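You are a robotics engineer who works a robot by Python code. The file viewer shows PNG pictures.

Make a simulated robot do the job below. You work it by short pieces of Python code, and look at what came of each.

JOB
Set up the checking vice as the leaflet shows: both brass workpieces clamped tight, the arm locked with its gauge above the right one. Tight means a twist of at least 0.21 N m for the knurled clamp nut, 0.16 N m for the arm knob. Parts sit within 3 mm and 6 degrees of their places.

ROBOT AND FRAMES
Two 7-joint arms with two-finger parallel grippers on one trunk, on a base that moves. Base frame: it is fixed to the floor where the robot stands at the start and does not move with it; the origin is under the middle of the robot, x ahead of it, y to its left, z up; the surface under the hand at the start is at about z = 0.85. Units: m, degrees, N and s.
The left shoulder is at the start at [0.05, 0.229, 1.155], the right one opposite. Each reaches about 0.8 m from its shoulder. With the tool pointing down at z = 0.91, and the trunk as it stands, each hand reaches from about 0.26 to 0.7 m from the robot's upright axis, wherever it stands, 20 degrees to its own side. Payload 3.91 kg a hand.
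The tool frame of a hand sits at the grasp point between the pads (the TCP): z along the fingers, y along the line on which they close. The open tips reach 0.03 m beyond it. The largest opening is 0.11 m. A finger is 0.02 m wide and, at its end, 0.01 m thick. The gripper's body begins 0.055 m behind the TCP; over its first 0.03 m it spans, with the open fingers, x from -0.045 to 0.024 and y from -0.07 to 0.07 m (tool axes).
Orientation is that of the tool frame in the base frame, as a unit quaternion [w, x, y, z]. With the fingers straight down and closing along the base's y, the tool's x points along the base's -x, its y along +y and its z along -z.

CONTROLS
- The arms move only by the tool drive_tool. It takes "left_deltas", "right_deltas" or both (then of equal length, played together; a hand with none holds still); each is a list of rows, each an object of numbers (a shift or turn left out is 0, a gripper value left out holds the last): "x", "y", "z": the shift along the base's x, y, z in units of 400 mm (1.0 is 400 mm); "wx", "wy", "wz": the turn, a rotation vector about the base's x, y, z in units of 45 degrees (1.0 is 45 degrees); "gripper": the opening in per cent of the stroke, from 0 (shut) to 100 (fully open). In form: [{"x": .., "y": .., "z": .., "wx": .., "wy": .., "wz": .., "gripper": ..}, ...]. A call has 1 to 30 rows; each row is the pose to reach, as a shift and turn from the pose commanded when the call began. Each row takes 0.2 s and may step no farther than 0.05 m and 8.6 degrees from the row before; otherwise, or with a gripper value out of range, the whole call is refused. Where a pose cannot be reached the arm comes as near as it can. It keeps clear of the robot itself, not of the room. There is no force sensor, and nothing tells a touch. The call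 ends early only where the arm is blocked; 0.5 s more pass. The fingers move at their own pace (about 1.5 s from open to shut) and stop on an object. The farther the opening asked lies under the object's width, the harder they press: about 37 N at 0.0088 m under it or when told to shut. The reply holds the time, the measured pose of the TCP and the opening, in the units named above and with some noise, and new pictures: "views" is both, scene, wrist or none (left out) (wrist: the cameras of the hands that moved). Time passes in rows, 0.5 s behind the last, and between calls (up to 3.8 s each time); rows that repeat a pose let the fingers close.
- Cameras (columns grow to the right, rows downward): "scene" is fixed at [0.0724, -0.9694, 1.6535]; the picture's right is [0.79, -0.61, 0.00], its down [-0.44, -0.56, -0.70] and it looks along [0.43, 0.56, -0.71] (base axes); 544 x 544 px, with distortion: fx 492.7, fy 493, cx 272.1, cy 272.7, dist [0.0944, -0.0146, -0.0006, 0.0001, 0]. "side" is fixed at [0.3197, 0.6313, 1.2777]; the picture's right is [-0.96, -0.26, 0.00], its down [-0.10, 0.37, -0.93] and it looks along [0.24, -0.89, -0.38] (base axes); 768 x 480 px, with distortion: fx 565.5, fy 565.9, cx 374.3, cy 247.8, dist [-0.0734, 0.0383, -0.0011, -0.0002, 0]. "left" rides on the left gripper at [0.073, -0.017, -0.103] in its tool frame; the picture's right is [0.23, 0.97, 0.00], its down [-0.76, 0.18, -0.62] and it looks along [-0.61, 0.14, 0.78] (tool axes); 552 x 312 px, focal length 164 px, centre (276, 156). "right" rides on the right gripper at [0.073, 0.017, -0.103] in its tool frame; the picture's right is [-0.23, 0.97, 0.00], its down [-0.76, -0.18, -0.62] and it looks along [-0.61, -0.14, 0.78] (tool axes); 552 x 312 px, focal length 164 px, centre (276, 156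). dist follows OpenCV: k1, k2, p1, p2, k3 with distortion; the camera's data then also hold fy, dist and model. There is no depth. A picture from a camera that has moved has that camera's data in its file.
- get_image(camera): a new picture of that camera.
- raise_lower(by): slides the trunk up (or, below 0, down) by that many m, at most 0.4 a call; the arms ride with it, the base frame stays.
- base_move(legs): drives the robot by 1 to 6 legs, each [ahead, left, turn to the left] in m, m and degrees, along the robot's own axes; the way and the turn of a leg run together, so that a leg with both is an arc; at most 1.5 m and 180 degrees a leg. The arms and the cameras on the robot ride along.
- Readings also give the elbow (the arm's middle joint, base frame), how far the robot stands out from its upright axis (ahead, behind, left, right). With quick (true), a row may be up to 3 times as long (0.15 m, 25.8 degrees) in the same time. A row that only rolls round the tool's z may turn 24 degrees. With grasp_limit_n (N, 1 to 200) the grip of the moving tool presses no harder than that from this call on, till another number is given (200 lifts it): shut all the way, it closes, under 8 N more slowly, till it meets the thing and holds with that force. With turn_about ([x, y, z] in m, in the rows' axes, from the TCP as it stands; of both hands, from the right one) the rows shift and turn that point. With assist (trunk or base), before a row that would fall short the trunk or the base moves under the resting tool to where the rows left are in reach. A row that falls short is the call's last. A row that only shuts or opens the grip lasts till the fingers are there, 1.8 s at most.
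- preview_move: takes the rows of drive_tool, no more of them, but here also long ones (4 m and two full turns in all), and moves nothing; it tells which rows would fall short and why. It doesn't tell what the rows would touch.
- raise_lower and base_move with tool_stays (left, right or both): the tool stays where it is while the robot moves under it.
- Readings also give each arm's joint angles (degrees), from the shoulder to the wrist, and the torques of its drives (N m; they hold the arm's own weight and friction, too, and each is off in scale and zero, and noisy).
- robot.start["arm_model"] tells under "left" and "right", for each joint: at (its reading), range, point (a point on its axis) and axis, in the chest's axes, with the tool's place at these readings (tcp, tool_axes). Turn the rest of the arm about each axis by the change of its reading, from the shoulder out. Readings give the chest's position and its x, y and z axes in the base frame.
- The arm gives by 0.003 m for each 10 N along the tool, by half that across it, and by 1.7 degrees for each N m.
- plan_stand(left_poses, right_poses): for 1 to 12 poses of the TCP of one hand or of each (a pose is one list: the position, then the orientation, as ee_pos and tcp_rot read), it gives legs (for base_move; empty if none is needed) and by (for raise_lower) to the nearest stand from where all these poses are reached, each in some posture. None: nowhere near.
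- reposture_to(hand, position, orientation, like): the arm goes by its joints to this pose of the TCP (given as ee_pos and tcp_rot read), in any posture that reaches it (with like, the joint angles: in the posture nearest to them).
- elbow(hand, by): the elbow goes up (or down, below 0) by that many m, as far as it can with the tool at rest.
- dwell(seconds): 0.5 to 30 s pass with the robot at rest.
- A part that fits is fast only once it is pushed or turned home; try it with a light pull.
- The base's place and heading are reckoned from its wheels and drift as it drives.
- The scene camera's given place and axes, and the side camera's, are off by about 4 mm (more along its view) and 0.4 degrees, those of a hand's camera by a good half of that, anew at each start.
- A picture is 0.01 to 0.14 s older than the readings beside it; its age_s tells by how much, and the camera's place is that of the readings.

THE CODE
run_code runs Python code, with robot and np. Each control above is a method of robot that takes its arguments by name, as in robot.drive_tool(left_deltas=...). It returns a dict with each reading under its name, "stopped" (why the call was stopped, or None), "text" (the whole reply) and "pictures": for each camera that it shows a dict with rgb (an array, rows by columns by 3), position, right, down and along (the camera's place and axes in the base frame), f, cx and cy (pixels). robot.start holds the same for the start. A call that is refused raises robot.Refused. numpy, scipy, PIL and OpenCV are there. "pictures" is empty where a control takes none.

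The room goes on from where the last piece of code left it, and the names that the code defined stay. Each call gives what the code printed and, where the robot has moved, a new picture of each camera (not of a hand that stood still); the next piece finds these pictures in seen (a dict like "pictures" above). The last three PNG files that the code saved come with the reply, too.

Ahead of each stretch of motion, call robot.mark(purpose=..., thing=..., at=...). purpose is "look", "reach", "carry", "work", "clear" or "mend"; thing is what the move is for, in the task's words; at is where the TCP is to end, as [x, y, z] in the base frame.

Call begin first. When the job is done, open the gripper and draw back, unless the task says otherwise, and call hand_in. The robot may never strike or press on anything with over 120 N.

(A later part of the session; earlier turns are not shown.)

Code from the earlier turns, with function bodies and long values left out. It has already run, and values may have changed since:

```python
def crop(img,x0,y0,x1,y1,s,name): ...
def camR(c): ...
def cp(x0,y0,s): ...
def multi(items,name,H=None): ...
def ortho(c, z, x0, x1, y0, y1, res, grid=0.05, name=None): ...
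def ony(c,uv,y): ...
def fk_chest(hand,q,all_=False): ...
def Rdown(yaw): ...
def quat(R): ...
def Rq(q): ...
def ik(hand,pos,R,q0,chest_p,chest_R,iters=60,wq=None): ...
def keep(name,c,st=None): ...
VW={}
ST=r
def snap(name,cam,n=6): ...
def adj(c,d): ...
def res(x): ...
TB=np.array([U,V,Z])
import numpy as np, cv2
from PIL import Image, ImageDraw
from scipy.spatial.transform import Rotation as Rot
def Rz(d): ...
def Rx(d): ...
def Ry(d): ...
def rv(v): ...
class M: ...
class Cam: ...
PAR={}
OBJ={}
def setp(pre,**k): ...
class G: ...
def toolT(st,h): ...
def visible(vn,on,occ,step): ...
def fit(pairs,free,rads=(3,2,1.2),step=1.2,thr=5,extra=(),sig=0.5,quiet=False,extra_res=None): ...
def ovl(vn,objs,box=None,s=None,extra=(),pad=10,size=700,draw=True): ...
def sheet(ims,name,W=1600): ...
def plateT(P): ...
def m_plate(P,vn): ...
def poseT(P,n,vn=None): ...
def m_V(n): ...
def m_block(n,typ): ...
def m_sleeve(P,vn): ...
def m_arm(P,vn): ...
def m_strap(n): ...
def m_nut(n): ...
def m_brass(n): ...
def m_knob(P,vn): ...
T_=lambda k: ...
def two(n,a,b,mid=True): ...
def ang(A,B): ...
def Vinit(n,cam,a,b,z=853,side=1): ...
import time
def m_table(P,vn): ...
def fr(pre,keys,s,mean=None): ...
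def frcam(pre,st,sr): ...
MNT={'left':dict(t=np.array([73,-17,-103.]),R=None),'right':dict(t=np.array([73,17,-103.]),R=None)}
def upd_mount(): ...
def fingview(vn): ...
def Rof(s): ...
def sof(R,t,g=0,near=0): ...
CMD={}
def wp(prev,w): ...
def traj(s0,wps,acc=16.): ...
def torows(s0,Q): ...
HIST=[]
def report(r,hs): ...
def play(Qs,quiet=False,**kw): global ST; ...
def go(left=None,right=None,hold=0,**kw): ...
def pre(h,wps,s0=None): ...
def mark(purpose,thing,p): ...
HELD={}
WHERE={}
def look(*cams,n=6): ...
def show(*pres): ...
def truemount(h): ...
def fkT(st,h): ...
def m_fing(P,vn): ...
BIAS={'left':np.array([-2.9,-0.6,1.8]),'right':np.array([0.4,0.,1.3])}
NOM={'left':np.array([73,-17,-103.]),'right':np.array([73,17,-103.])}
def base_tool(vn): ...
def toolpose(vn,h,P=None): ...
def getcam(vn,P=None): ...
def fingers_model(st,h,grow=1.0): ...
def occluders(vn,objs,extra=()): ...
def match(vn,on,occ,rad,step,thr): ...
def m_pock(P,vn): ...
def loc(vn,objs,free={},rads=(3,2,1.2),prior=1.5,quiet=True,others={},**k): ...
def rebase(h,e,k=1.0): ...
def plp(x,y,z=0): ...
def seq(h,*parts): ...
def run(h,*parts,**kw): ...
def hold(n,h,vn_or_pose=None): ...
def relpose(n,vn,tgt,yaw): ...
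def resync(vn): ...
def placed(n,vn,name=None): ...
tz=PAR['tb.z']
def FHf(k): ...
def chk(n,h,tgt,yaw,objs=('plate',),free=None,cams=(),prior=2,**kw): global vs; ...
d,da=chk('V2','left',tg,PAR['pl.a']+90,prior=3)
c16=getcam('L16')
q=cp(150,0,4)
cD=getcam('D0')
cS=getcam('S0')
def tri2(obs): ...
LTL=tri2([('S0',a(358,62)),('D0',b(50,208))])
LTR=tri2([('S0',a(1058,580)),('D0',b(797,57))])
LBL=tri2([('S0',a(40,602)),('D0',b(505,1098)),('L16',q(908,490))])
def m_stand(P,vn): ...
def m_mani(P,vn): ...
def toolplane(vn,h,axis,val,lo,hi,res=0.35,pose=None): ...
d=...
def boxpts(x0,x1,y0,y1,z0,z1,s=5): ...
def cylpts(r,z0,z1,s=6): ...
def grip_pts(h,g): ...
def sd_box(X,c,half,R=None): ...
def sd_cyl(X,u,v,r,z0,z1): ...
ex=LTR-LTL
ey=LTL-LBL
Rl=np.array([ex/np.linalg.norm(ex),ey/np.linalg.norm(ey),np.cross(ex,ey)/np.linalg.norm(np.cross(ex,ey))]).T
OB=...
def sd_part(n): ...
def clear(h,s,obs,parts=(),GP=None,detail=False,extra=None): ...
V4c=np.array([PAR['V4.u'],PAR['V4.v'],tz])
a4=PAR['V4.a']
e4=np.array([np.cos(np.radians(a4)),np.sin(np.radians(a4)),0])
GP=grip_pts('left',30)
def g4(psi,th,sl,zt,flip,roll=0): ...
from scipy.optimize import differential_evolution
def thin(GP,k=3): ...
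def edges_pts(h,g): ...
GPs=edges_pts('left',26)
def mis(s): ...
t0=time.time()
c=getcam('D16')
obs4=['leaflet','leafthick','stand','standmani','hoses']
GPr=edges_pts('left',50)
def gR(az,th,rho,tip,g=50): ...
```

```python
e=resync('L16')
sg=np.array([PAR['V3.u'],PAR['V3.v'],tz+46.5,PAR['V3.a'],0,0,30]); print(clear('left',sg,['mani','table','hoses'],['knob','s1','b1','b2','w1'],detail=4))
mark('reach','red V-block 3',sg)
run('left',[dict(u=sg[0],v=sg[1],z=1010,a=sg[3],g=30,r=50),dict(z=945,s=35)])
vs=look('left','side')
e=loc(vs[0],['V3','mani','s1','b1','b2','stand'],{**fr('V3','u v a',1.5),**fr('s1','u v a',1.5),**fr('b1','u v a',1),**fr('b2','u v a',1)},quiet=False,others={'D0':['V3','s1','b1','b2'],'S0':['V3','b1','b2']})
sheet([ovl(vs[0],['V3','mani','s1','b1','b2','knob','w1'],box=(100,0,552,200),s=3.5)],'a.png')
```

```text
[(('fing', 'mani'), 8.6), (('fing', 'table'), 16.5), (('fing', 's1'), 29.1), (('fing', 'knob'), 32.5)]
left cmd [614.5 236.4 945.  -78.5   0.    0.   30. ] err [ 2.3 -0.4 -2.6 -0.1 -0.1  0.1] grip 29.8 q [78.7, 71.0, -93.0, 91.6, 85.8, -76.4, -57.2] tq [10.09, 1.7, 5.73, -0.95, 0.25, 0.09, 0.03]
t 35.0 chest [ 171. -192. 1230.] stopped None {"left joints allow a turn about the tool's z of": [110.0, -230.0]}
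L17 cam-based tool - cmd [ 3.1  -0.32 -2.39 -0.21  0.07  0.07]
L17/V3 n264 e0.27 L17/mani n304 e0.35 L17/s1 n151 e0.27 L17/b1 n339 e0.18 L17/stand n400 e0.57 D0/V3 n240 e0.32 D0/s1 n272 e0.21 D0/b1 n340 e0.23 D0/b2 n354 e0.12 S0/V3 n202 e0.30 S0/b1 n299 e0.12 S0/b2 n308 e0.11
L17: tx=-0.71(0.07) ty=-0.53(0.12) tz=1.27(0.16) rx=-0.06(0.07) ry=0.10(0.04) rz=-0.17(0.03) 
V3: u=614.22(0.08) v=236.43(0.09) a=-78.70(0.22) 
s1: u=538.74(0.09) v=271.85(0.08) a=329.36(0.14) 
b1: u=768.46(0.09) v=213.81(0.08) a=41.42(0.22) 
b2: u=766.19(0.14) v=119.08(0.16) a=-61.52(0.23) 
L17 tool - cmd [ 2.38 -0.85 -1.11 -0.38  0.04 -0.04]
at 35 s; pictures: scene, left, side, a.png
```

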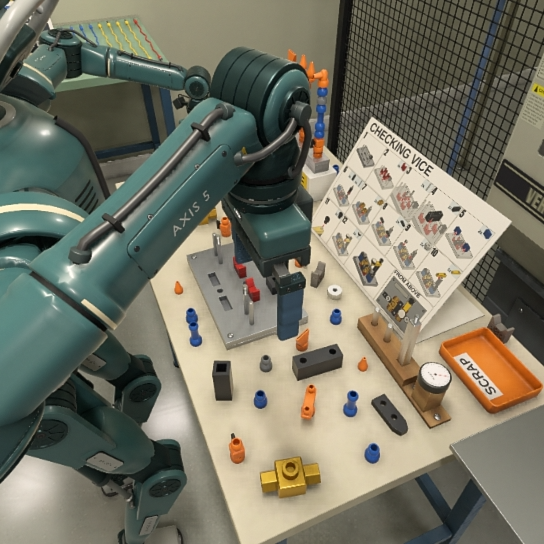

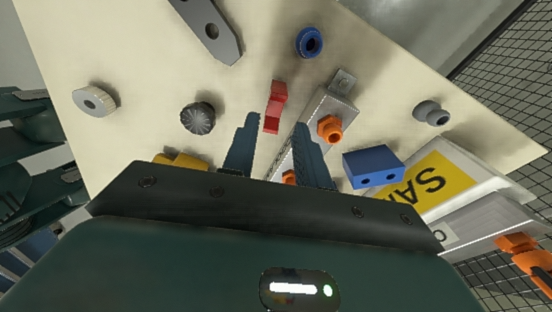

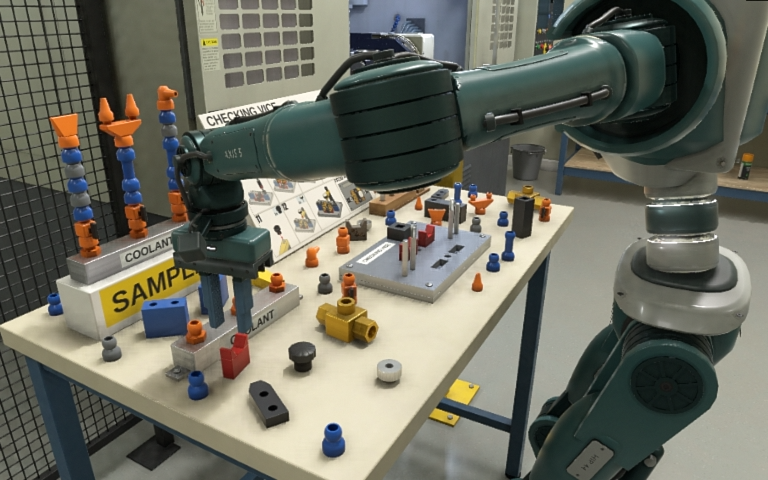

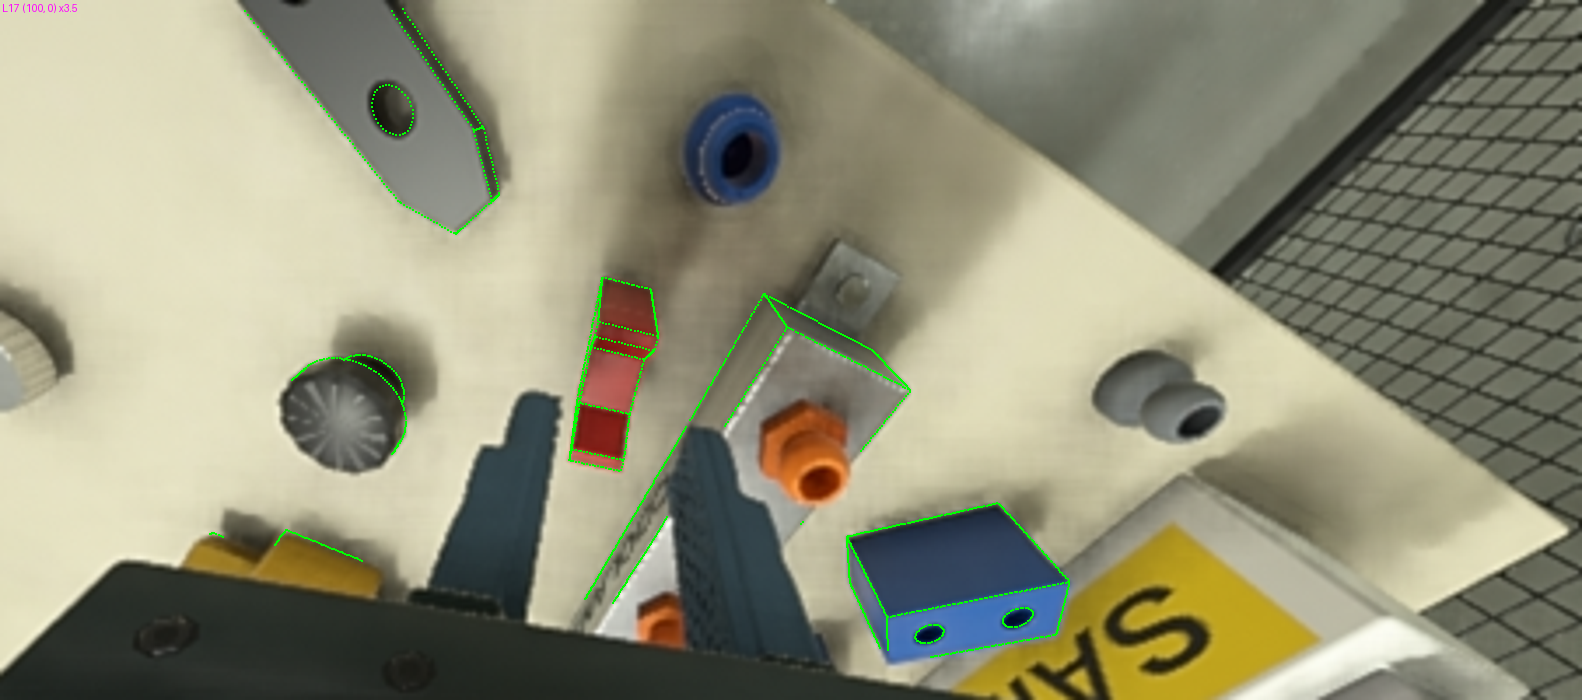

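```python
resync(vs[0])
run('left',[dict(u=PAR['V3.u'],v=PAR['V3.v'],dz=-15,s=20,vc=15),dict(z=tz+46.5,s=20)],dict(g=0))
k=hold('V3','left')
P1=plp(-PAR['pl.px'],PAR['pl.py'],46.5+9)
mark('carry','red V-block 3',P1-[0,0,21.5])
run('left',[dict(z=1022,r=50),dict(u=P1[0],v=P1[1],z=1025,a=-89.9,r=40),dict(z=P1[2],s=30)])
def align(n,h,tgt,yaw,objs,heights=(4,2.5,1.8,1.4),tol=0.45,side=(),sym=180,fixyaw=True,first=True,others_fn=None):
    """look, and trim the held part's place while sinking toward the mouth at tgt"""
    global vs,d,da
    k=HELD[n][1]
    for i in range(len(heights)+1):
        vs=look(h,*side)
        loc(vs[0],list(objs)+[n],FHf(k) if (i==0 and first) else {},others={v:[n] for v in vs[1:]} if (i==0 and first) else {})
        d,da=relpose(n,vs[0],tgt,yaw)
        if (np.abs(d[:2]).max()<tol and (not fixyaw or abs(da)<0.8)) or i==len(heights): break
        g_=0.85 if np.hypot(*d[:2])>1 else 1.0
        run(h,[dict(du=-d[0]*g_,dv=-d[1]*g_,dz=min(0,heights[i]-d[2]),da=-da if (fixyaw and abs(da)>0.5) else 0,s=8)],quiet=True)
    return np.abs(d[:2]).max()<tol*1.4
tg=plp(-PAR['pl.px'],PAR['pl.py'],0)
ok=align('V3','left',tg,PAR['pl.a']+90,['plate','V2'],side=('side',)); show(k)
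sheet([ovl(vs[0],['plate','V2','V3'],box=(190,0,400,180),s=5)],'a.png')
```

```text
left cmd [614.2 236.4 896.5 -78.5   0.    0.    0. ] err [-1.3  1.1  0.4 -0.1  0.   0. ] grip 15.5 q [73.3, 69.1, -94.3, 88.7, 84.1, -70.0, -57.6] tq [10.37, 2.71, 5.51, -0.46, 0.37, 0.06, 0.02]
t 36.8 chest [ 171. -192. 1230.] stopped None {"left joints allow a turn about the tool's z of": [110.0, -230.0]}
left cmd [ 500.6 -159.5  928.2  -89.9    0.     0.     0. ] err [-2.1  0.6  0.5 -0.2  0.   0.3] grip 15.5 q [77.8, 22.7, -99.1, 116.0, 73.5, -82.9, 5.2] tq [12.06, 0.19, 5.39, 0.19, 0.39, 0.03, -0.06]
t 40.7 chest [ 170. -191. 1227.] stopped None {"left joints allow a turn about the tool's z of": [180.0, -180.0]}
L18 cam-based tool - cmd [-0.79  0.26  0.32 -0.38  0.08  0.33]
L18 tool - cmd [-0.56 -0.21  0.52 -0.26  0.16  0.41]
V3 minus target [-0.4  -0.54  9.54] yaw -0.48 up axis (deg) [-0.54 -0.29]
L19 cam-based tool - cmd [-0.69  0.68 -0.19 -0.46  0.1   0.35]
L19 tool - cmd [-0.42 -0.05 -0.19 -0.24  0.17  0.36]
V3 minus target [0.1  0.16 3.29] yaw -0.46 up axis (deg) [-0.5 -0.3]
hV3_17: x=-0.46 y=-0.17 z=46.48 a=-0.50 ty=0.14 tx=-0.13
at 41 s; pictures: scene, left, side, a.png
```

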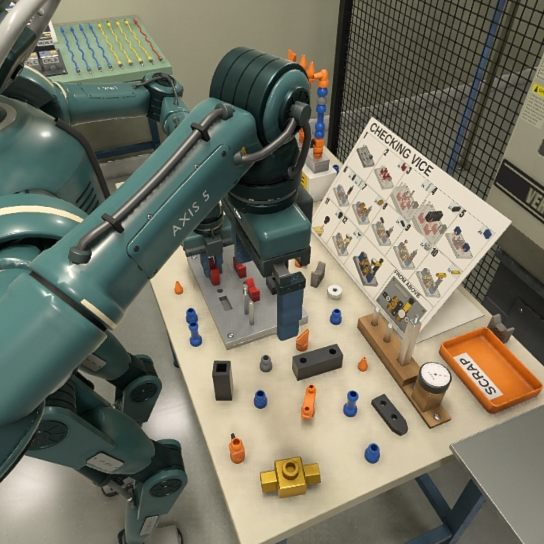

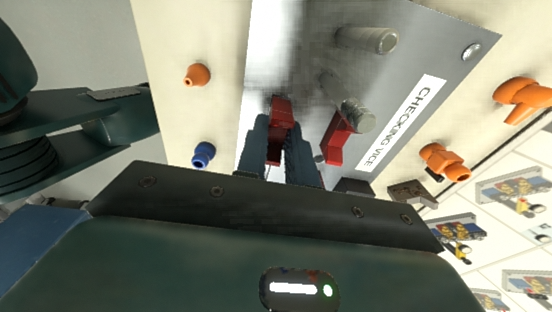

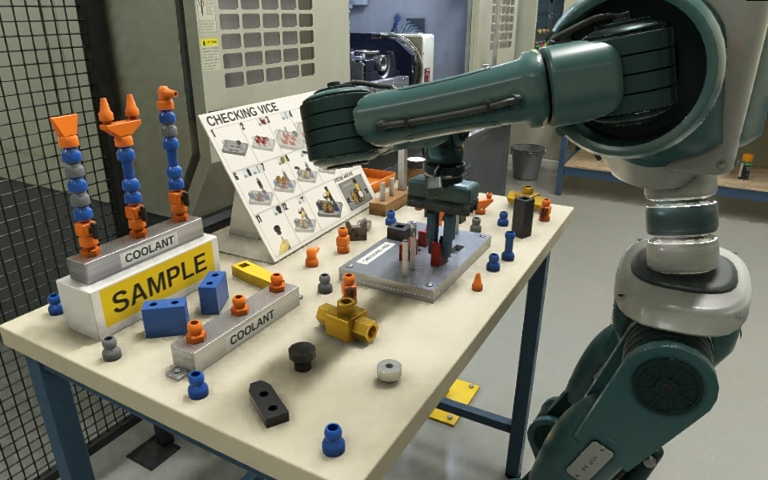

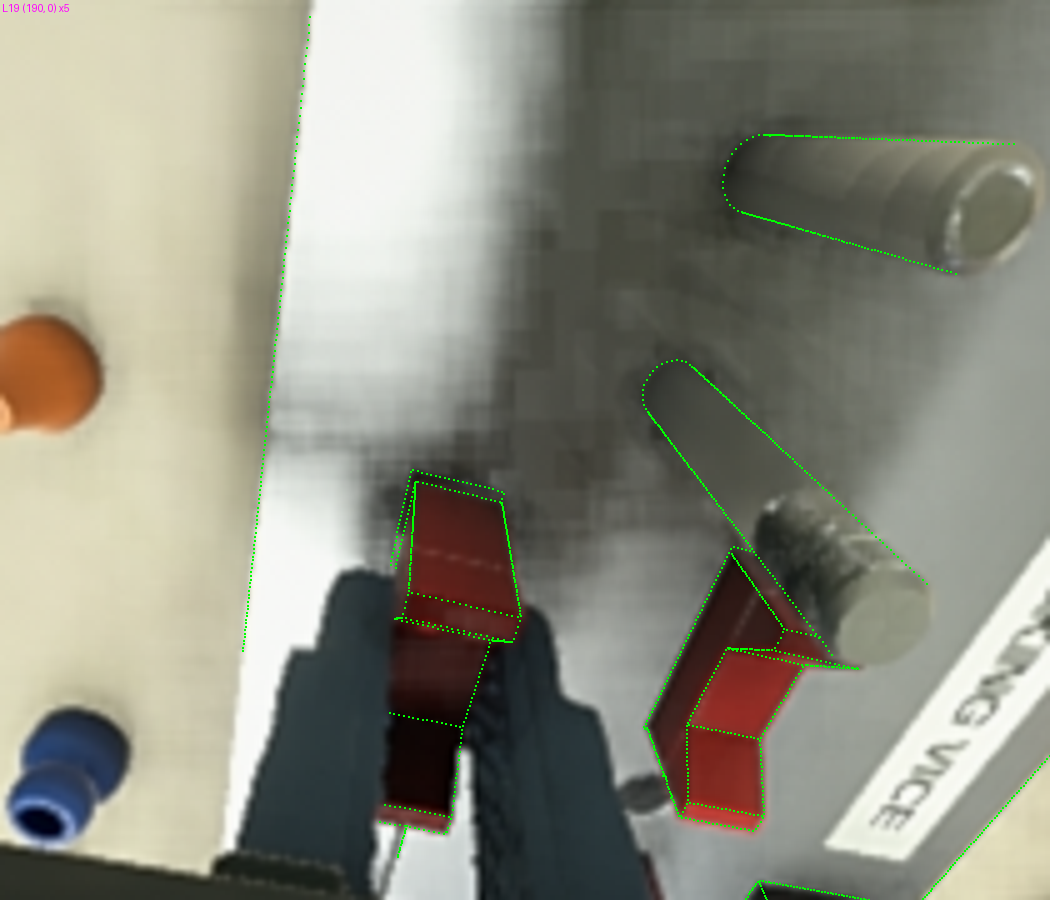

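```python
mark('work','red V-block 3 into its pocket',CMD['left'][:3]-[0,0,16])
run('left',[dict(dz=-d[2]-2,s=5,vc=5),dict(dz=-10.5-2.5,s=7)])
d,da=chk('V3','left',plp(-PAR['pl.px'],PAR['pl.py'],-12.5),PAR['pl.a']+90,objs=('plate','V2'))
GP=grip_pts('left',30); obsA=['leaflet','stand','standmani','hoses','easelbase','table']
for th in (10,15,20,25,30):
    s=g4(a4+180,th,0,17.5+10*np.sin(np.radians(th)),0); print(th,np.round(s,1),clear('left',s,obsA,GP=GP,detail=5))
    sp=s.copy(); sp[3]=-90; sp[:3]=plp(-31,-38.8,-12.5+17.5+10*np.sin(np.radians(th)))-30*Rof(sp)[:,2]; print('   place',clear('left',sp,['studs','plate'],['V1','V2'],GP=GP,detail=3))
```

```text
left cmd [ 500.9 -159.   904.4  -89.9    0.     0.     0. ] err [-0.2  1.3  3.1 -0.2  0.1  0.2] grip 15.5 q [75.5, 22.5, -100.8, 114.2, 70.6, -81.1, 4.4] tq [10.52, -0.63, 4.41, -0.05, 0.18, 0.26, -0.06]
t 42.3 chest [ 170. -191. 1227.] stopped None {"left joints allow a turn about the tool's z of": [180.0, -190.0]}
L20 cam-based tool - cmd [ 0.54  0.62  2.44 -0.31 -0.02  0.42]
L20 tool - cmd [-0.36  0.44  2.84 -0.25  0.08  0.42]
V3 minus target [0.2 0.5 0.3] yaw -0.28 up axis (deg) [-0.55 -0.41]
10 [932.5   2.9 898.7 204.6 -10.    0.   30. ] [(('body', 'standmani'), 2.9), (('fing', 'stand'), 5.9), (('wrist', 'leaflet'), 14.7), (('fing', 'table'), 17.5), (('body', 'hoses'), 22.8)]
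   place [(('fing', 'plate'), 5.0), (('body', 'studs'), 20.9), (('fing', 'V1'), 23.3)]
15 [934.8   3.9 899.  204.6 -15.    0.   30. ] [(('fing', 'stand'), 5.9), (('body', 'standmani'), 8.9), (('fing', 'table'), 17.5), (('body', 'stand'), 24.2), (('body', 'hoses'), 25.5)]
   place [(('fing', 'plate'), 5.0), (('fing', 'V1'), 23.4), (('body', 'studs'), 28.2)]
20 [937.1   5.  899.1 204.6 -20.    0.   30. ] [(('fing', 'stand'), 6.0), (('body', 'standmani'), 15.8), (('fing', 'table'), 17.5), (('body', 'stand'), 25.5), (('fing', 'standmani'), 27.2)]
   place [(('fing', 'plate'), 5.0), (('fing', 'V1'), 23.4), (('fing', 'studs'), 30.2)]
25 [939.3   6.  898.9 204.6 -25.    0.   30. ] [(('fing', 'stand'), 5.9), (('fing', 'table'), 17.5), (('body', 'standmani'), 22.7), (('body', 'stand'), 27.2), (('fing', 'standmani'), 28.0)]
   place [(('fing', 'plate'), 5.0), (('fing', 'V1'), 23.4), (('cam', 'studs'), 28.2)]
30 [941.4   7.  898.4 204.6 -30.    0.   30. ] [(('fing', 'stand'), 5.9), (('fing', 'table'), 17.5), (('body', 'standmani'), 27.9), (('fing', 'standmani'), 29.0), (('body', 'stand'), 29.0)]
   place [(('fing', 'plate'), 5.0), (('fing', 'V1'), 23.4), (('cam', 'studs'), 26.9)]
at 42 s; pictures: scene, left, side
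```

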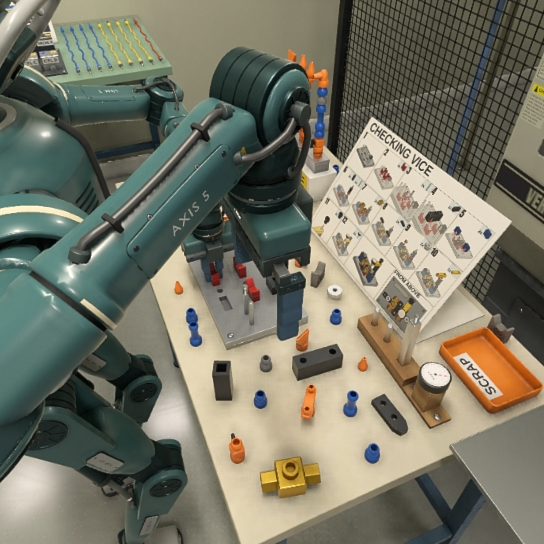

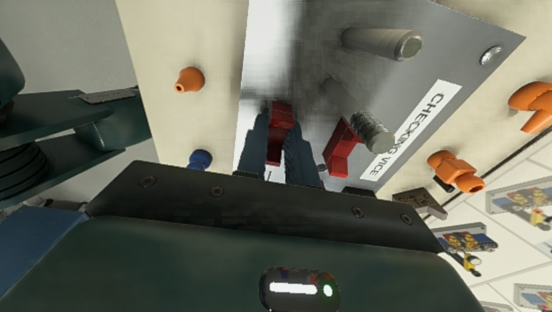

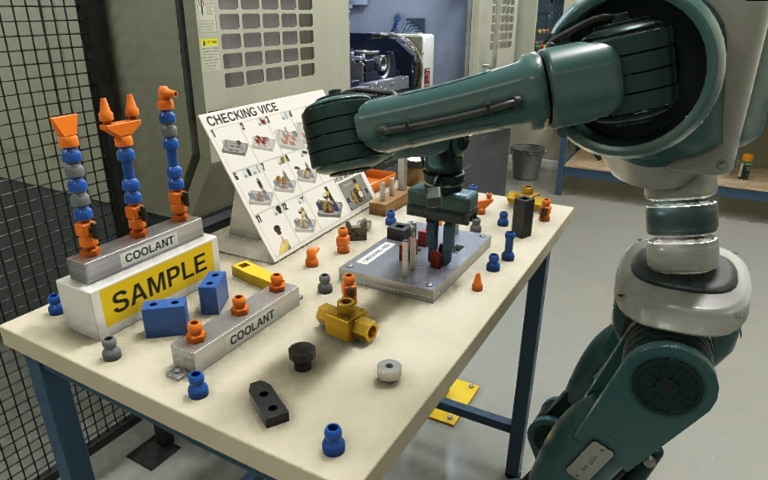

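```python
placed('V3',vs[0])
def margins(h,Q,q0=None,st=None):
    st=st or ST; q=np.array(q0 if q0 is not None else st[h+'_joint angles'],float); cR=np.array(st['chest axes']).T; cpos=np.array(st['chest position']); out=[]
    for s in Q:
        q,e,er,mg=ik(h,toB(s[:3]),TBc.T@Rof(s),q,cpos,cR,iters=14); p,Rt,pts,axs=fk_chest(h,q,True); el=toT(cR@pts[3]+cpos); out.append((q,e*1000,mg,el))
    return out
TBc=TB.copy(); toff=np.zeros(3)     # reported base frame -> table frame
def toT(p): return TBc@np.asarray(p,float)*1000+toff
def toB(p): return TBc.T@(np.asarray(p,float)-toff)/1000
W_=[dict(z=1030,r=60),dict(u=600,v=118,z=1280,a=-65.4,ty=-25,g=30)]
Q=traj(wp(CMD['left'],dict(g=30)),W_); mm=margins('left',Q); print(min(m[2] for m in mm),max(m[1] for m in mm),np.round(mm[-1][0]),np.round(mm[-1][3]))
pre('left',W_)
mark('clear','red V-block 3',[500,-159,1030])
run('left',dict(g=30,dz=2),W_)
print(toT(ST['left_elbow']),ST['stands out'])
```

```text
V3p: u=500.75 v=-159.02 z=10.57 a=-90.46
17.179471890896693 3.7238012298709096e-13 [121.  67. -87.  95. 120. -98. -28.] [ 339.  315. 1299.]
14 rows: every row is in reach
left cmd [ 600.   118.  1280.   -65.4  -25.     0.    30. ] err [-2.   1.7 -0.7 -0.1  0.4 -0. ] grip 30.3 q [101.2, 65.8, -62.4, 96.1, 113.0, -104.9, -24.8] tq [10.3, -1.63, 5.0, -1.52, 0.42, 0.38, 0.05]
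t 45.7 chest [ 169. -192. 1233.] stopped None {"left joints allow a turn about the tool's z of": [150.0, -200.0]}
[ 355.9007  309.9464 1269.2   ] [0.479, 0.295, 0.571, 0.578]
at 46 s; pictures: scene, left, side
```

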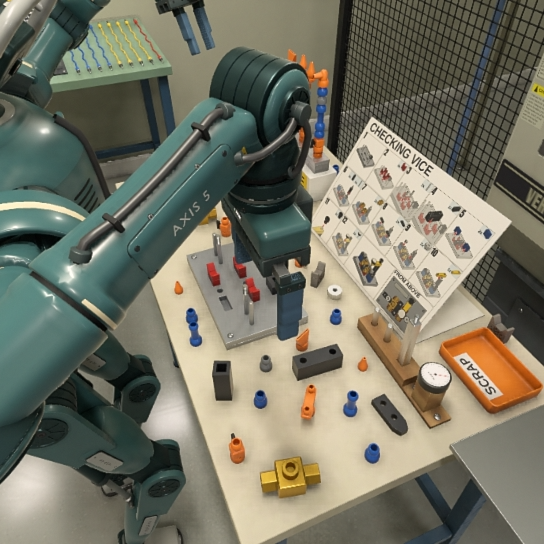

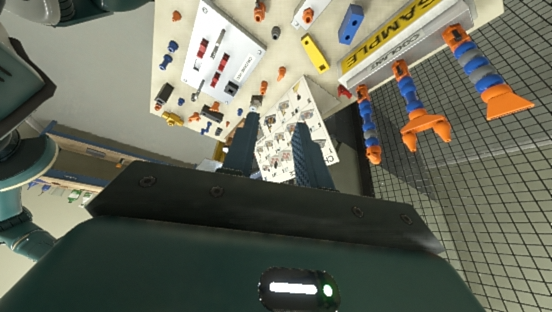

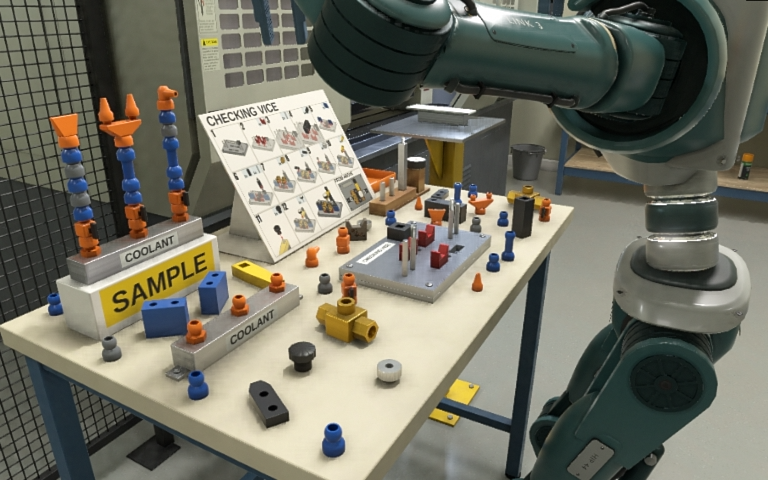

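```python
for z in (700,800,900): print(z,[np.round(cS.onz(uv,z)) for uv in ((172,68),(5,92),(155,20))])
vs=look('left'); e=loc(vs[0],['plate','stand','mani','arm','b2'],{},rads=(3,2,1.2),quiet=False); resync(vs[0])
crop(VW['S0']['rgb'],0,0,280,290,4,'a.png')
```

```text
700 [array([ 809., 1394.,  700.]), array([ 103., 1398.,  700.]), array([ 893., 2031.,  700.])]
800 [array([ 757., 1150.,  800.]), array([ 126., 1153.,  800.]), array([ 832., 1720.,  800.])]
900 [array([705., 906., 900.]), array([148., 909., 900.]), array([ 771., 1408.,  900.])]
L21 cam-based tool - cmd [-1.21  1.14 -0.73 -0.21  0.38  0.2 ]
L21/plate n1687 e0.26 L21/stand n945 e0.23 L21/mani n154 e0.71 L21/arm n379 e0.24 L21/b2 n338 e0.20
L21: tx=-0.44(0.51) ty=-0.45(0.40) tz=0.15(0.24) rx=0.07(0.05) ry=-0.01(0.06) rz=-0.03(0.03) 
L21 tool - cmd [-1.65  0.7  -0.58 -0.26  0.43  0.24]
at 46 s; pictures: a.png
```

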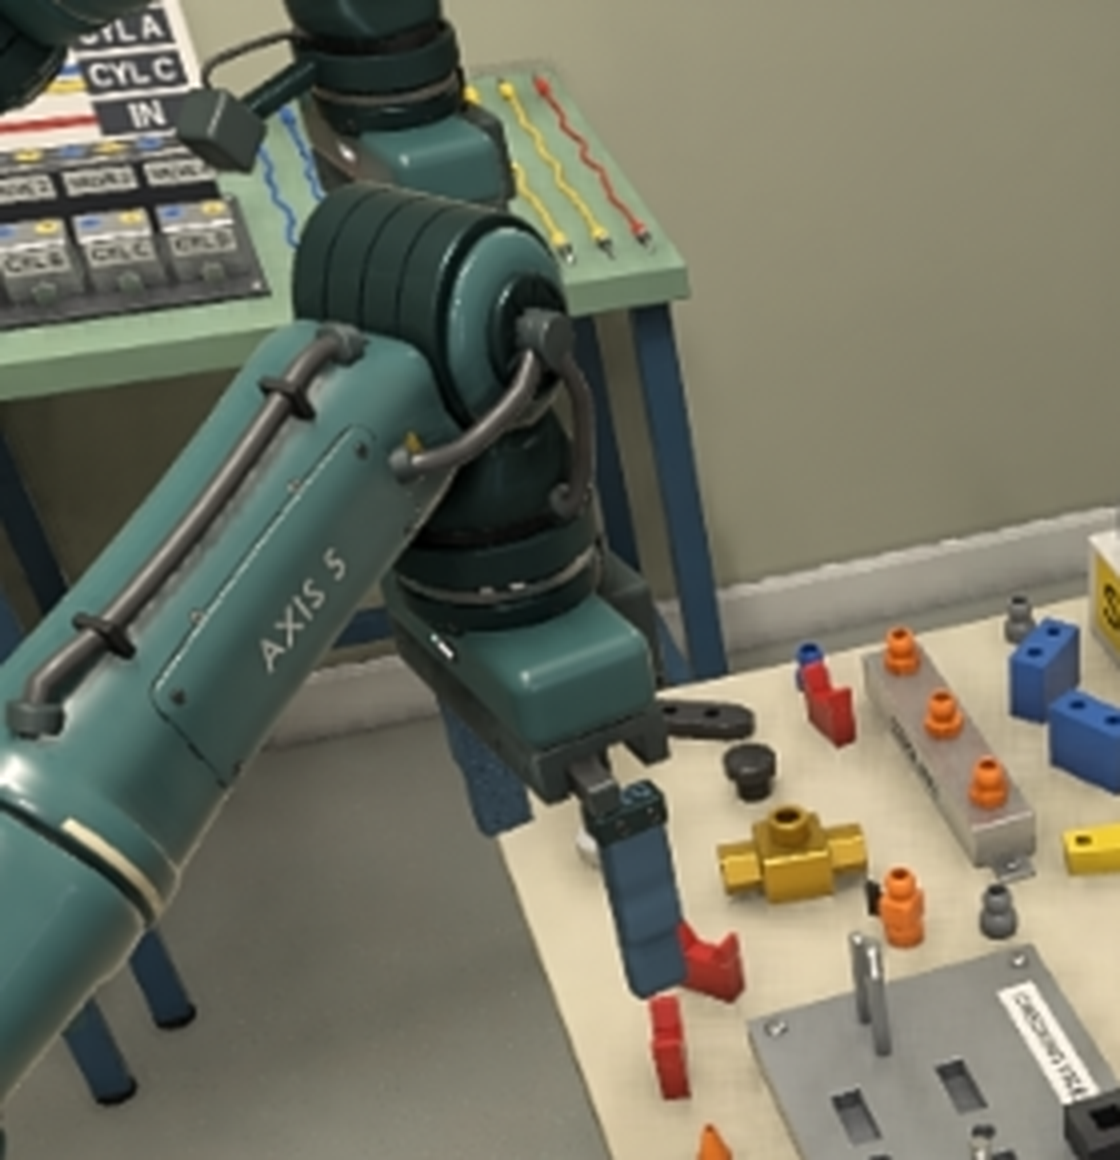

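```python
def toolT(st,h):
    A,b=st.get('_T',(TB,np.zeros(3))); return A@Rq(st[h+'_tcp_rot']),A@np.array(st[h+'_ee_pos'])*1000+b
def chestT(st):
    A,b=st.get('_T',(TB,np.zeros(3))); R=A@np.array(st['chest axes']).T; return np.degrees(np.arctan2(R[1,0],R[0,0])),A@np.array(st['chest position'])*1000+b
def base_tool(vn):
    c=VW[vn]
    if '_Rt' not in c:
        A,b=c['st'].get('_T',(TB,np.zeros(3)))
        h=c['cam']; o=A@np.asarray(c['position'])*1000+b; Rc=camR(c)@A.T; R=Rc.T@MNT[h]['R']
        c['_tc']=o-R@NOM[h]; c['_te']=toolT(c['st'],h)[1]; c['_Rt']=R; c['_tt']=0.5*(c['_tc']-BIAS[h]+c['_te'])
    return c['_Rt'],c['_tt']
def torows(s0,Q):
    R0=Rof(s0); out=[]
    for s in Q:
        d=TBc.T@(s[:3]-s0[:3])/400; w=np.degrees(TBc.T@Rot.from_matrix(Rof(s)@R0.T).as_rotvec())/45
        out.append(dict(x=float(d[0]),y=float(d[1]),z=float(d[2]),wx=float(w[0]),wy=float(w[1]),wz=float(w[2]),gripper=float(np.clip(s[6]/1.1,0,100))))
    return out
def mark(purpose,thing,p): robot.mark(purpose=purpose,thing=thing,at=[round(float(x),4) for x in toB(p[:3])])
def report(r,hs):
    for h in hs:
        R,t=toolT(r,h); m=sof(R,t,r[h+'_grip_width']*1000,CMD[h][3])
        print(h,'cmd',np.round(CMD[h],1),'err',np.round(m-CMD[h],1)[:6],'grip %.1f'%m[6],'q',r[h+'_joint angles'],'tq',r[h+'_joint torques'],'elbow',np.round(toT(r[h+'_elbow'])))
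    print('t',r['clock'],'chest',np.round(chestT(r)[1]),'stopped',r['stopped'], {k:v for k,v in r.items() if k not in robot.start and k not in ('pictures','_T')} or '')
def play(Qs,quiet=False,**kw):
    global ST
    n=max(len(Q) for Q in Qs.values()); Qs={h:np.r_[Q,np.repeat(Q[-1:],n-len(Q),0)] for h,Q in Qs.items()}
    for i in range(0,n,30):
        r=robot.drive_tool(**{h+'_deltas':torows(CMD[h],Q[i:i+30]) for h,Q in Qs.items()},**kw); r['_T']=(TBc.copy(),toff.copy())
        for h,Q in Qs.items(): CMD[h]=Q[i:i+30][-1].copy()
        ST=r; HIST.append((dict((h,CMD[h].copy()) for h in CMD),{k:v for k,v in r.items() if k!='pictures'}))
        short=[k for k in r if 'out of reach' in k]
        if r['stopped'] or short:
            report(r,list(Qs))
            for h in Qs: CMD[h]=sof(*toolT(r,h),CMD[h][6],CMD[h][3])
            raise RuntimeError('move ended early: %s %s'%(r['stopped'],[r[k] for k in short]))
    if not quiet: report(r,list(Qs))
    return r
def drive(legs):
    global ST
    a0,p0=chestT(ST); r=robot.base_move(legs=legs); r['_T']=(TBc.copy(),toff.copy()); a1,p1=chestT(r); ST=r
    for h in CMD:
        CMD[h][:3]=Rz(a1-a0)@(CMD[h][:3]-p0*[1,1,0])+p1*[1,1,0]; CMD[h][3]+=(a1-a0+180)%360-180
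    print('chest',a0,np.round(p0,1),'->',a1,np.round(p1,1)); report(r,['left','right']); return r
mark('reach','red V-block 4 (behind the SAMPLE stand)',[1010,148,1280])
r=drive([[-0.03,0.53,0],[0,0.377,-90],[0,0.32,0]])
vs=look('left','right')
```

```text
chest -0.06564110086841266 [ 168.9 -191.8 1233. ] -> -0.38526514889118 [ 151.7  134.7 1232.1]
left cmd [ 582.8  442.9 1279.4  -65.7  -25.     0.    30. ] err [-0.3 -0.8  0.6 -0.2  0.5  0.1] grip 30.3 q [101.2, 65.7, -62.5, 96.2, 112.9, -104.9, -24.7] tq [10.16, -1.51, 4.74, -1.69, 0.5, 0.38, 0.0] elbow [ 344.  637. 1268.]
right cmd [ 432.  -257.8 1286.7   -0.4    0.     0.   110. ] err [-1.3 -1.   1.7  0.1  0.   0.1] grip 109.9 q [17.8, 115.6, 14.9, 112.1, 127.4, -108.9, 27.8] tq [3.9, 8.69, 4.92, -3.32, 0.05, -0.01, -0.06] elbow [ 174. -373. 1369.]
t 53.2 chest [ 152.  135. 1232.] stopped stopped in leg 1: the robot was blocked (the scanner: something stands in the base's way); the commanded pose is now the measured one {'stopped in leg 1': "the robot was blocked (the scanner: something stands in the base's way); the commanded pose is now the measured one"}
L22 cam-based tool - cmd [ 0.47 -0.88  0.34 -0.2   0.48  0.17]
R22 cam-based tool - cmd [-2.33 -0.35  1.28 -0.03  0.16  0.09]
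at 53 s; pictures: scene, right, left, side
```

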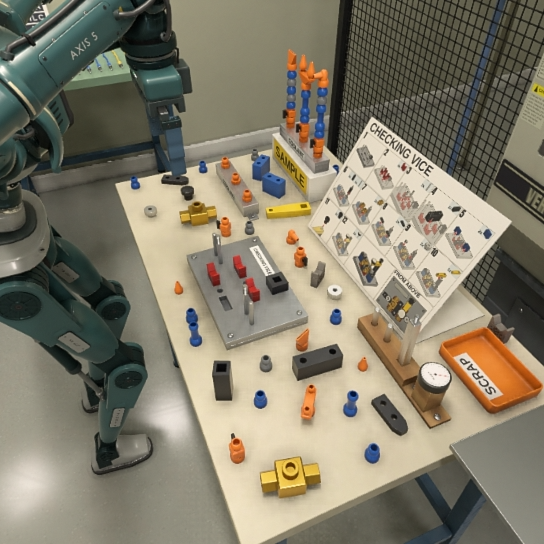

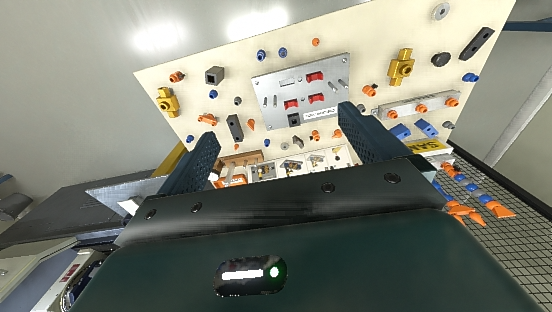

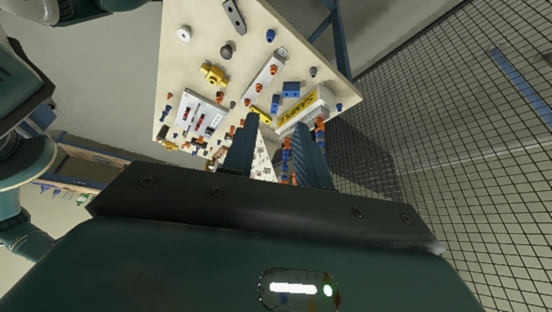

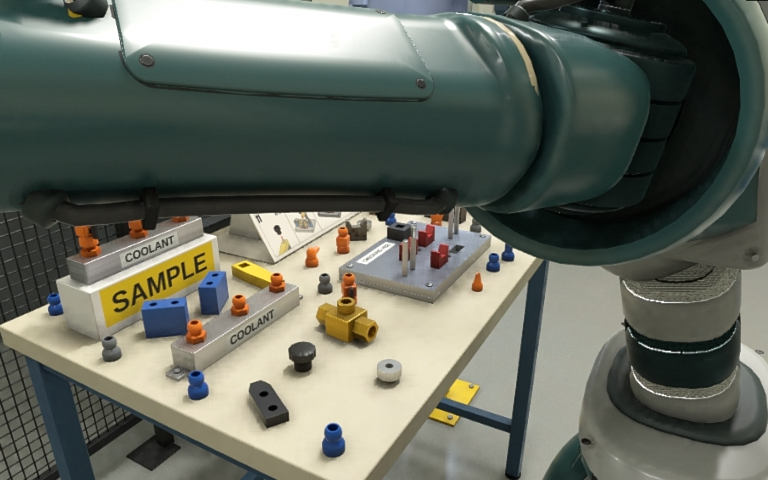

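```python
S22=snap('S22','scene',6)
im=Image.fromarray(S22['rgb'][100:520,0:260]).resize((780,1260),Image.BICUBIC); d_=ImageDraw.Draw(im)
def mk(P,t):
    u,v=cS.proj(np.array(P,float)); x,y=u*3,(v-100)*3; d_.ellipse([x-4,y-4,x+4,y+4],outline=(255,0,0)); d_.text((x+5,y),t,fill=(255,0,0))
for P,t in (((153,691,0),'under side cam'),((153,691,600),'600'),((423,292,0),'leg'),((152,135,0),'axis'),((48,292,0),'a'),((158,557,0),'b'),((423,667,0),'c'),((730,620,0),'B')): mk(P,t)
im.save('a.png')
crop(VW['R22']['rgb'],400,0,552,200,6,'b.png'); crop(VW['L22']['rgb'],130,0,420,140,5,'c.png')
```

```text
at 53 s; pictures: a.png, b.png, c.png
```

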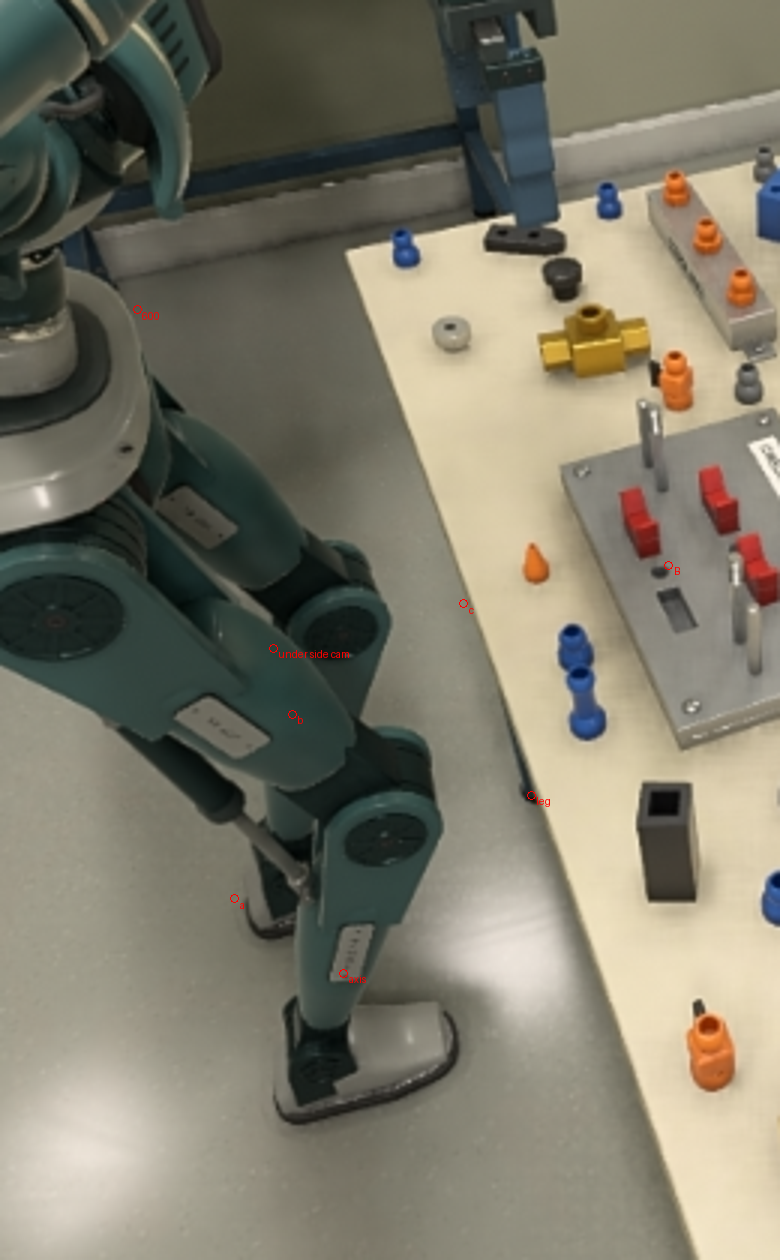

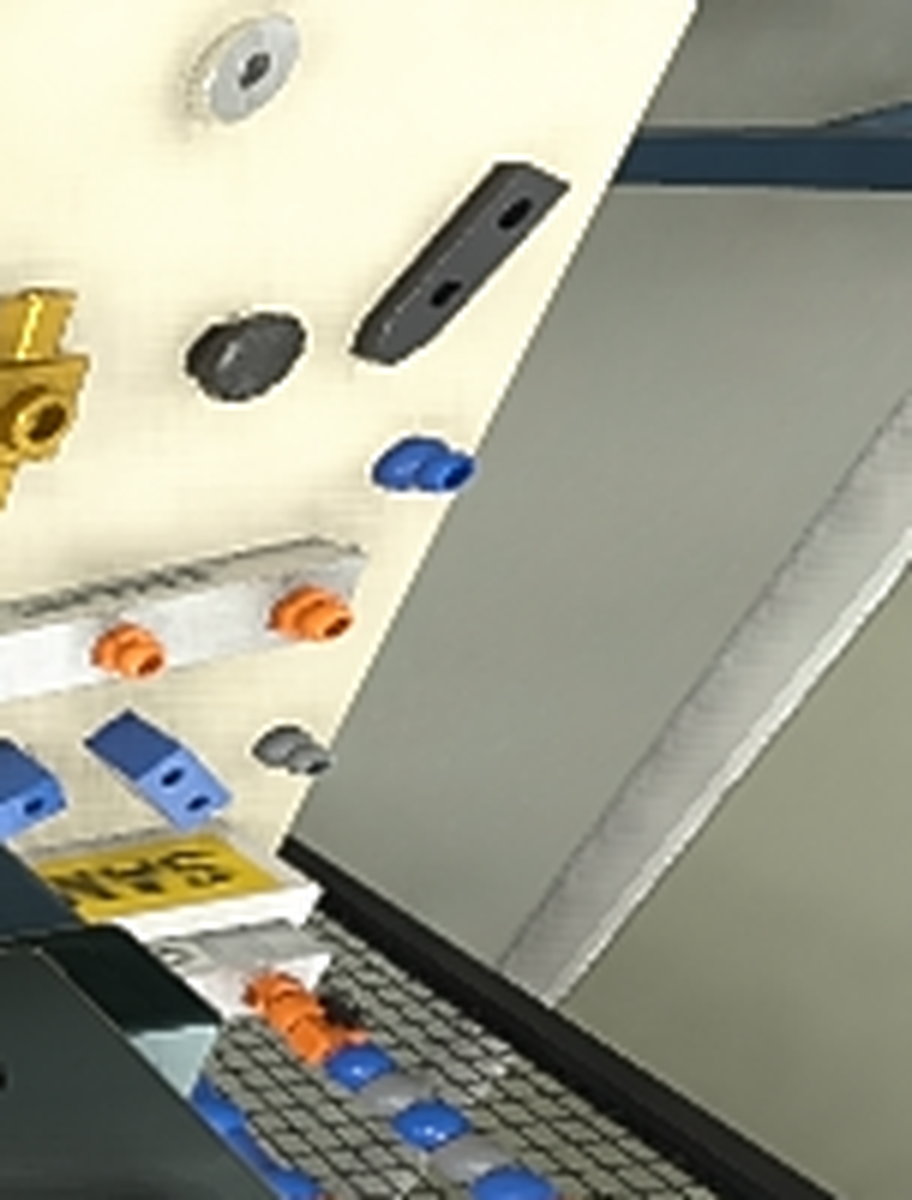

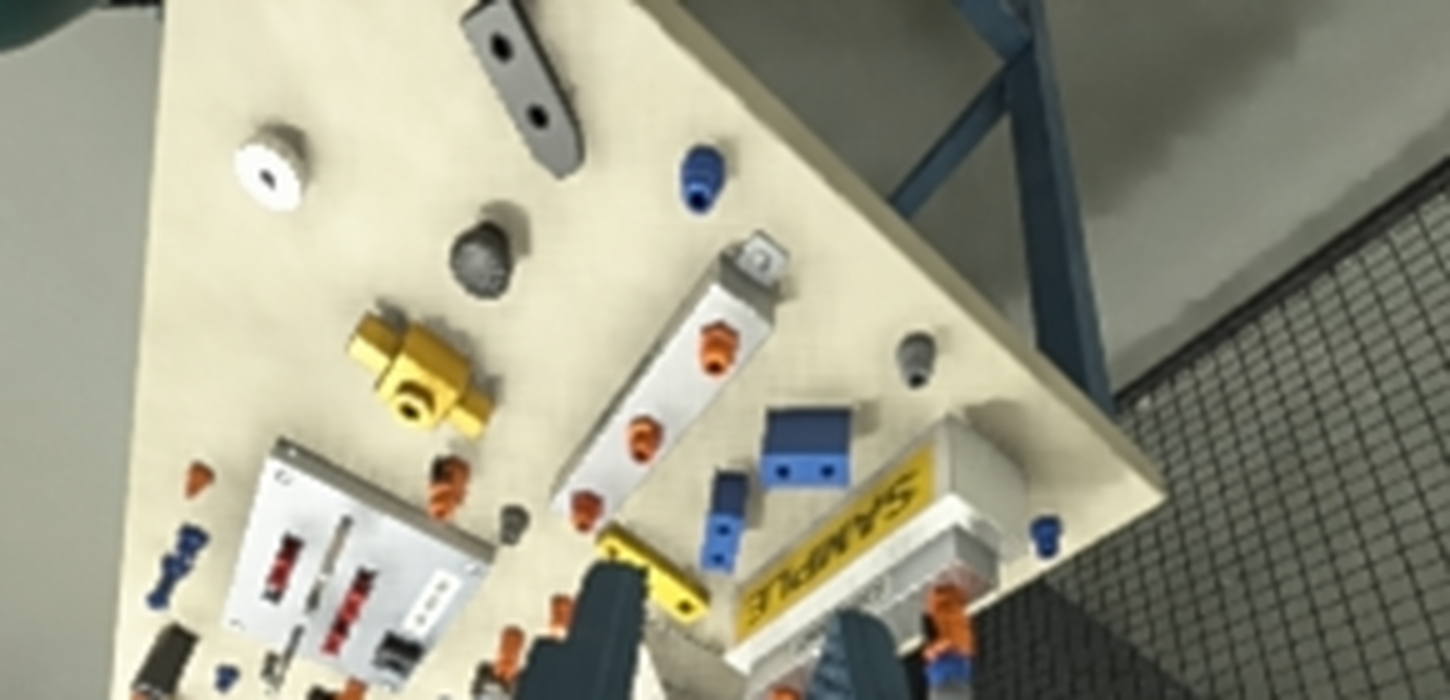

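```python
cR22=getcam('R22'); cL22=getcam('L22'); qb=cp(400,0,6); qc=cp(130,0,5)
for z in (0,100,150): print(z,np.round(cR22.onz(qb(290,848),z)),np.round(cR22.onz(qb(800,1195),z)),np.round(cL22.onz(qc(1120,398),z)),np.round(cL22.onz(qc(1445,178),z)))
print('green leg',cS.onz((161,171),0), 'near leg dir',[np.round(cS.onz(cp(0,0,4)(712,680),z)) for z in (0,200,400)])
```

```text
0 [1673. 1250.    0.] [3042. 2796.    0.] [1572.   64.    0.] [1586.  531.    0.]
100 [1579. 1142.  100.] [2849. 2578.  100.] [1494.   99.  100.] [1507.  531.  100.]
150 [1531. 1089.  150.] [2752. 2468.  150.] [1455.  117.  150.] [1467.  531.  150.]
green leg [ 714.8215 1689.3371    0.    ] near leg dir [array([ 810., 1666.,    0.]), array([ 750., 1352.,  200.]), array([ 690., 1038.,  400.])]
at 53 s; pictures: none, as the robot has not moved
```

```python
mark('mend','red V-block 4: wider way round the table leg',[1050,192,1280])
r=drive([[-0.104,0.157,0],[0,0.589,-89.6],[0.045,0.317,0]])
vs=look('left','right')
```

```text
chest -0.38526514889118 [ 151.7  134.7 1232.1] -> -89.69321822443843 [ 745.5  622.7 1232.2]
left cmd [1058.8  195.2 1279.4 -155.   -25.     0.    30. ] err [ 0.3  0.4 -0.8 -0.   0.4  0.2] grip 30.3 q [101.2, 65.7, -62.5, 96.2, 112.9, -104.9, -24.7] tq [10.39, -1.75, 4.81, -1.78, 0.52, 0.38, -0.02] elbow [1251.  434. 1270.]
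right cmd [ 356.3  337.6 1286.7  -89.7    0.     0.   110. ] err [0.3 0.1 1.5 0.  0.  0. ] grip 109.9 q [17.8, 115.6, 14.9, 112.1, 127.4, -108.9, 27.8] tq [3.89, 8.35, 4.92, -3.21, 0.03, -0.01, -0.03] elbow [ 238.  595. 1371.]
t 63.7 chest [ 745.  623. 1232.] stopped None {'cut short': 'leg 2'}
L23 cam-based tool - cmd [ 1.58  0.51 -0.16 -0.2   0.49  0.21]
R23 cam-based tool - cmd [1.33 0.78 1.47 0.05 0.12 0.01]
at 64 s; pictures: scene, right, left, side
```

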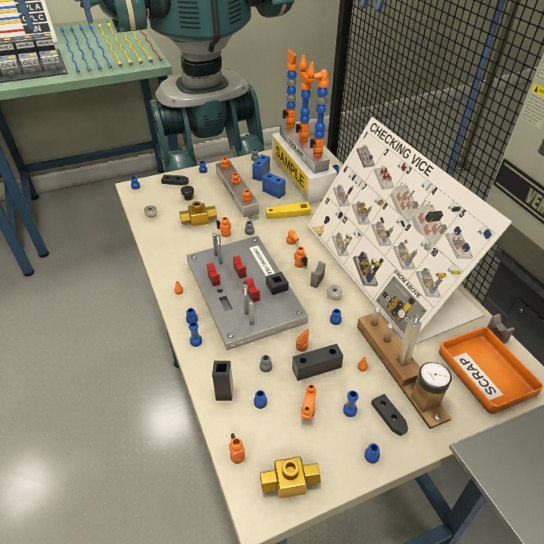

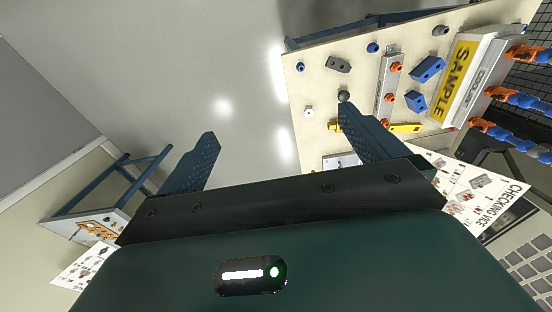

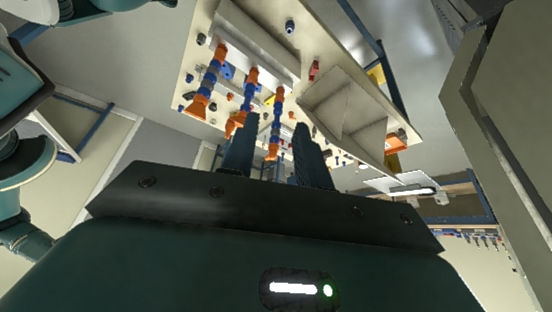

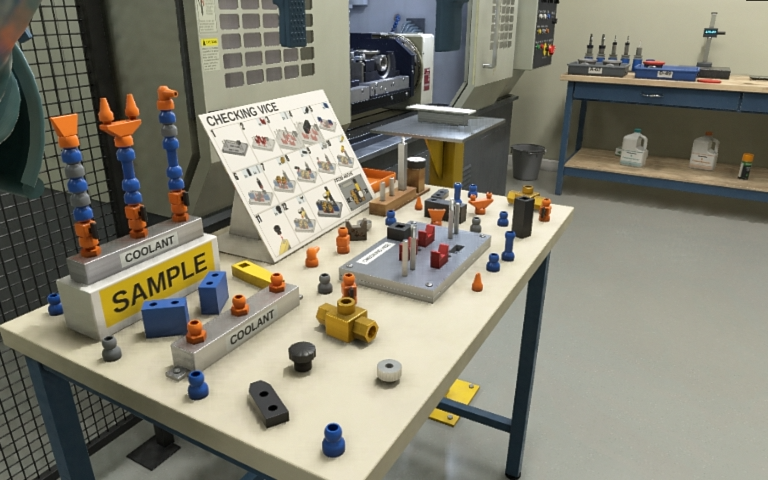

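```python
print([l for l in ST['text'].split('\n') if 'short' in l or 'leg' in l])
sheet([ovl('L23',['stand','V4','table'],box=(160,0,430,170),s=5),ovl('R23',['stand','mani','b1','b2','s1','n1','table','arm'],box=(270,0,552,170),s=5)],'a.png')
```

```text
['cut short: leg 2']
at 64 s; pictures: a.png
```

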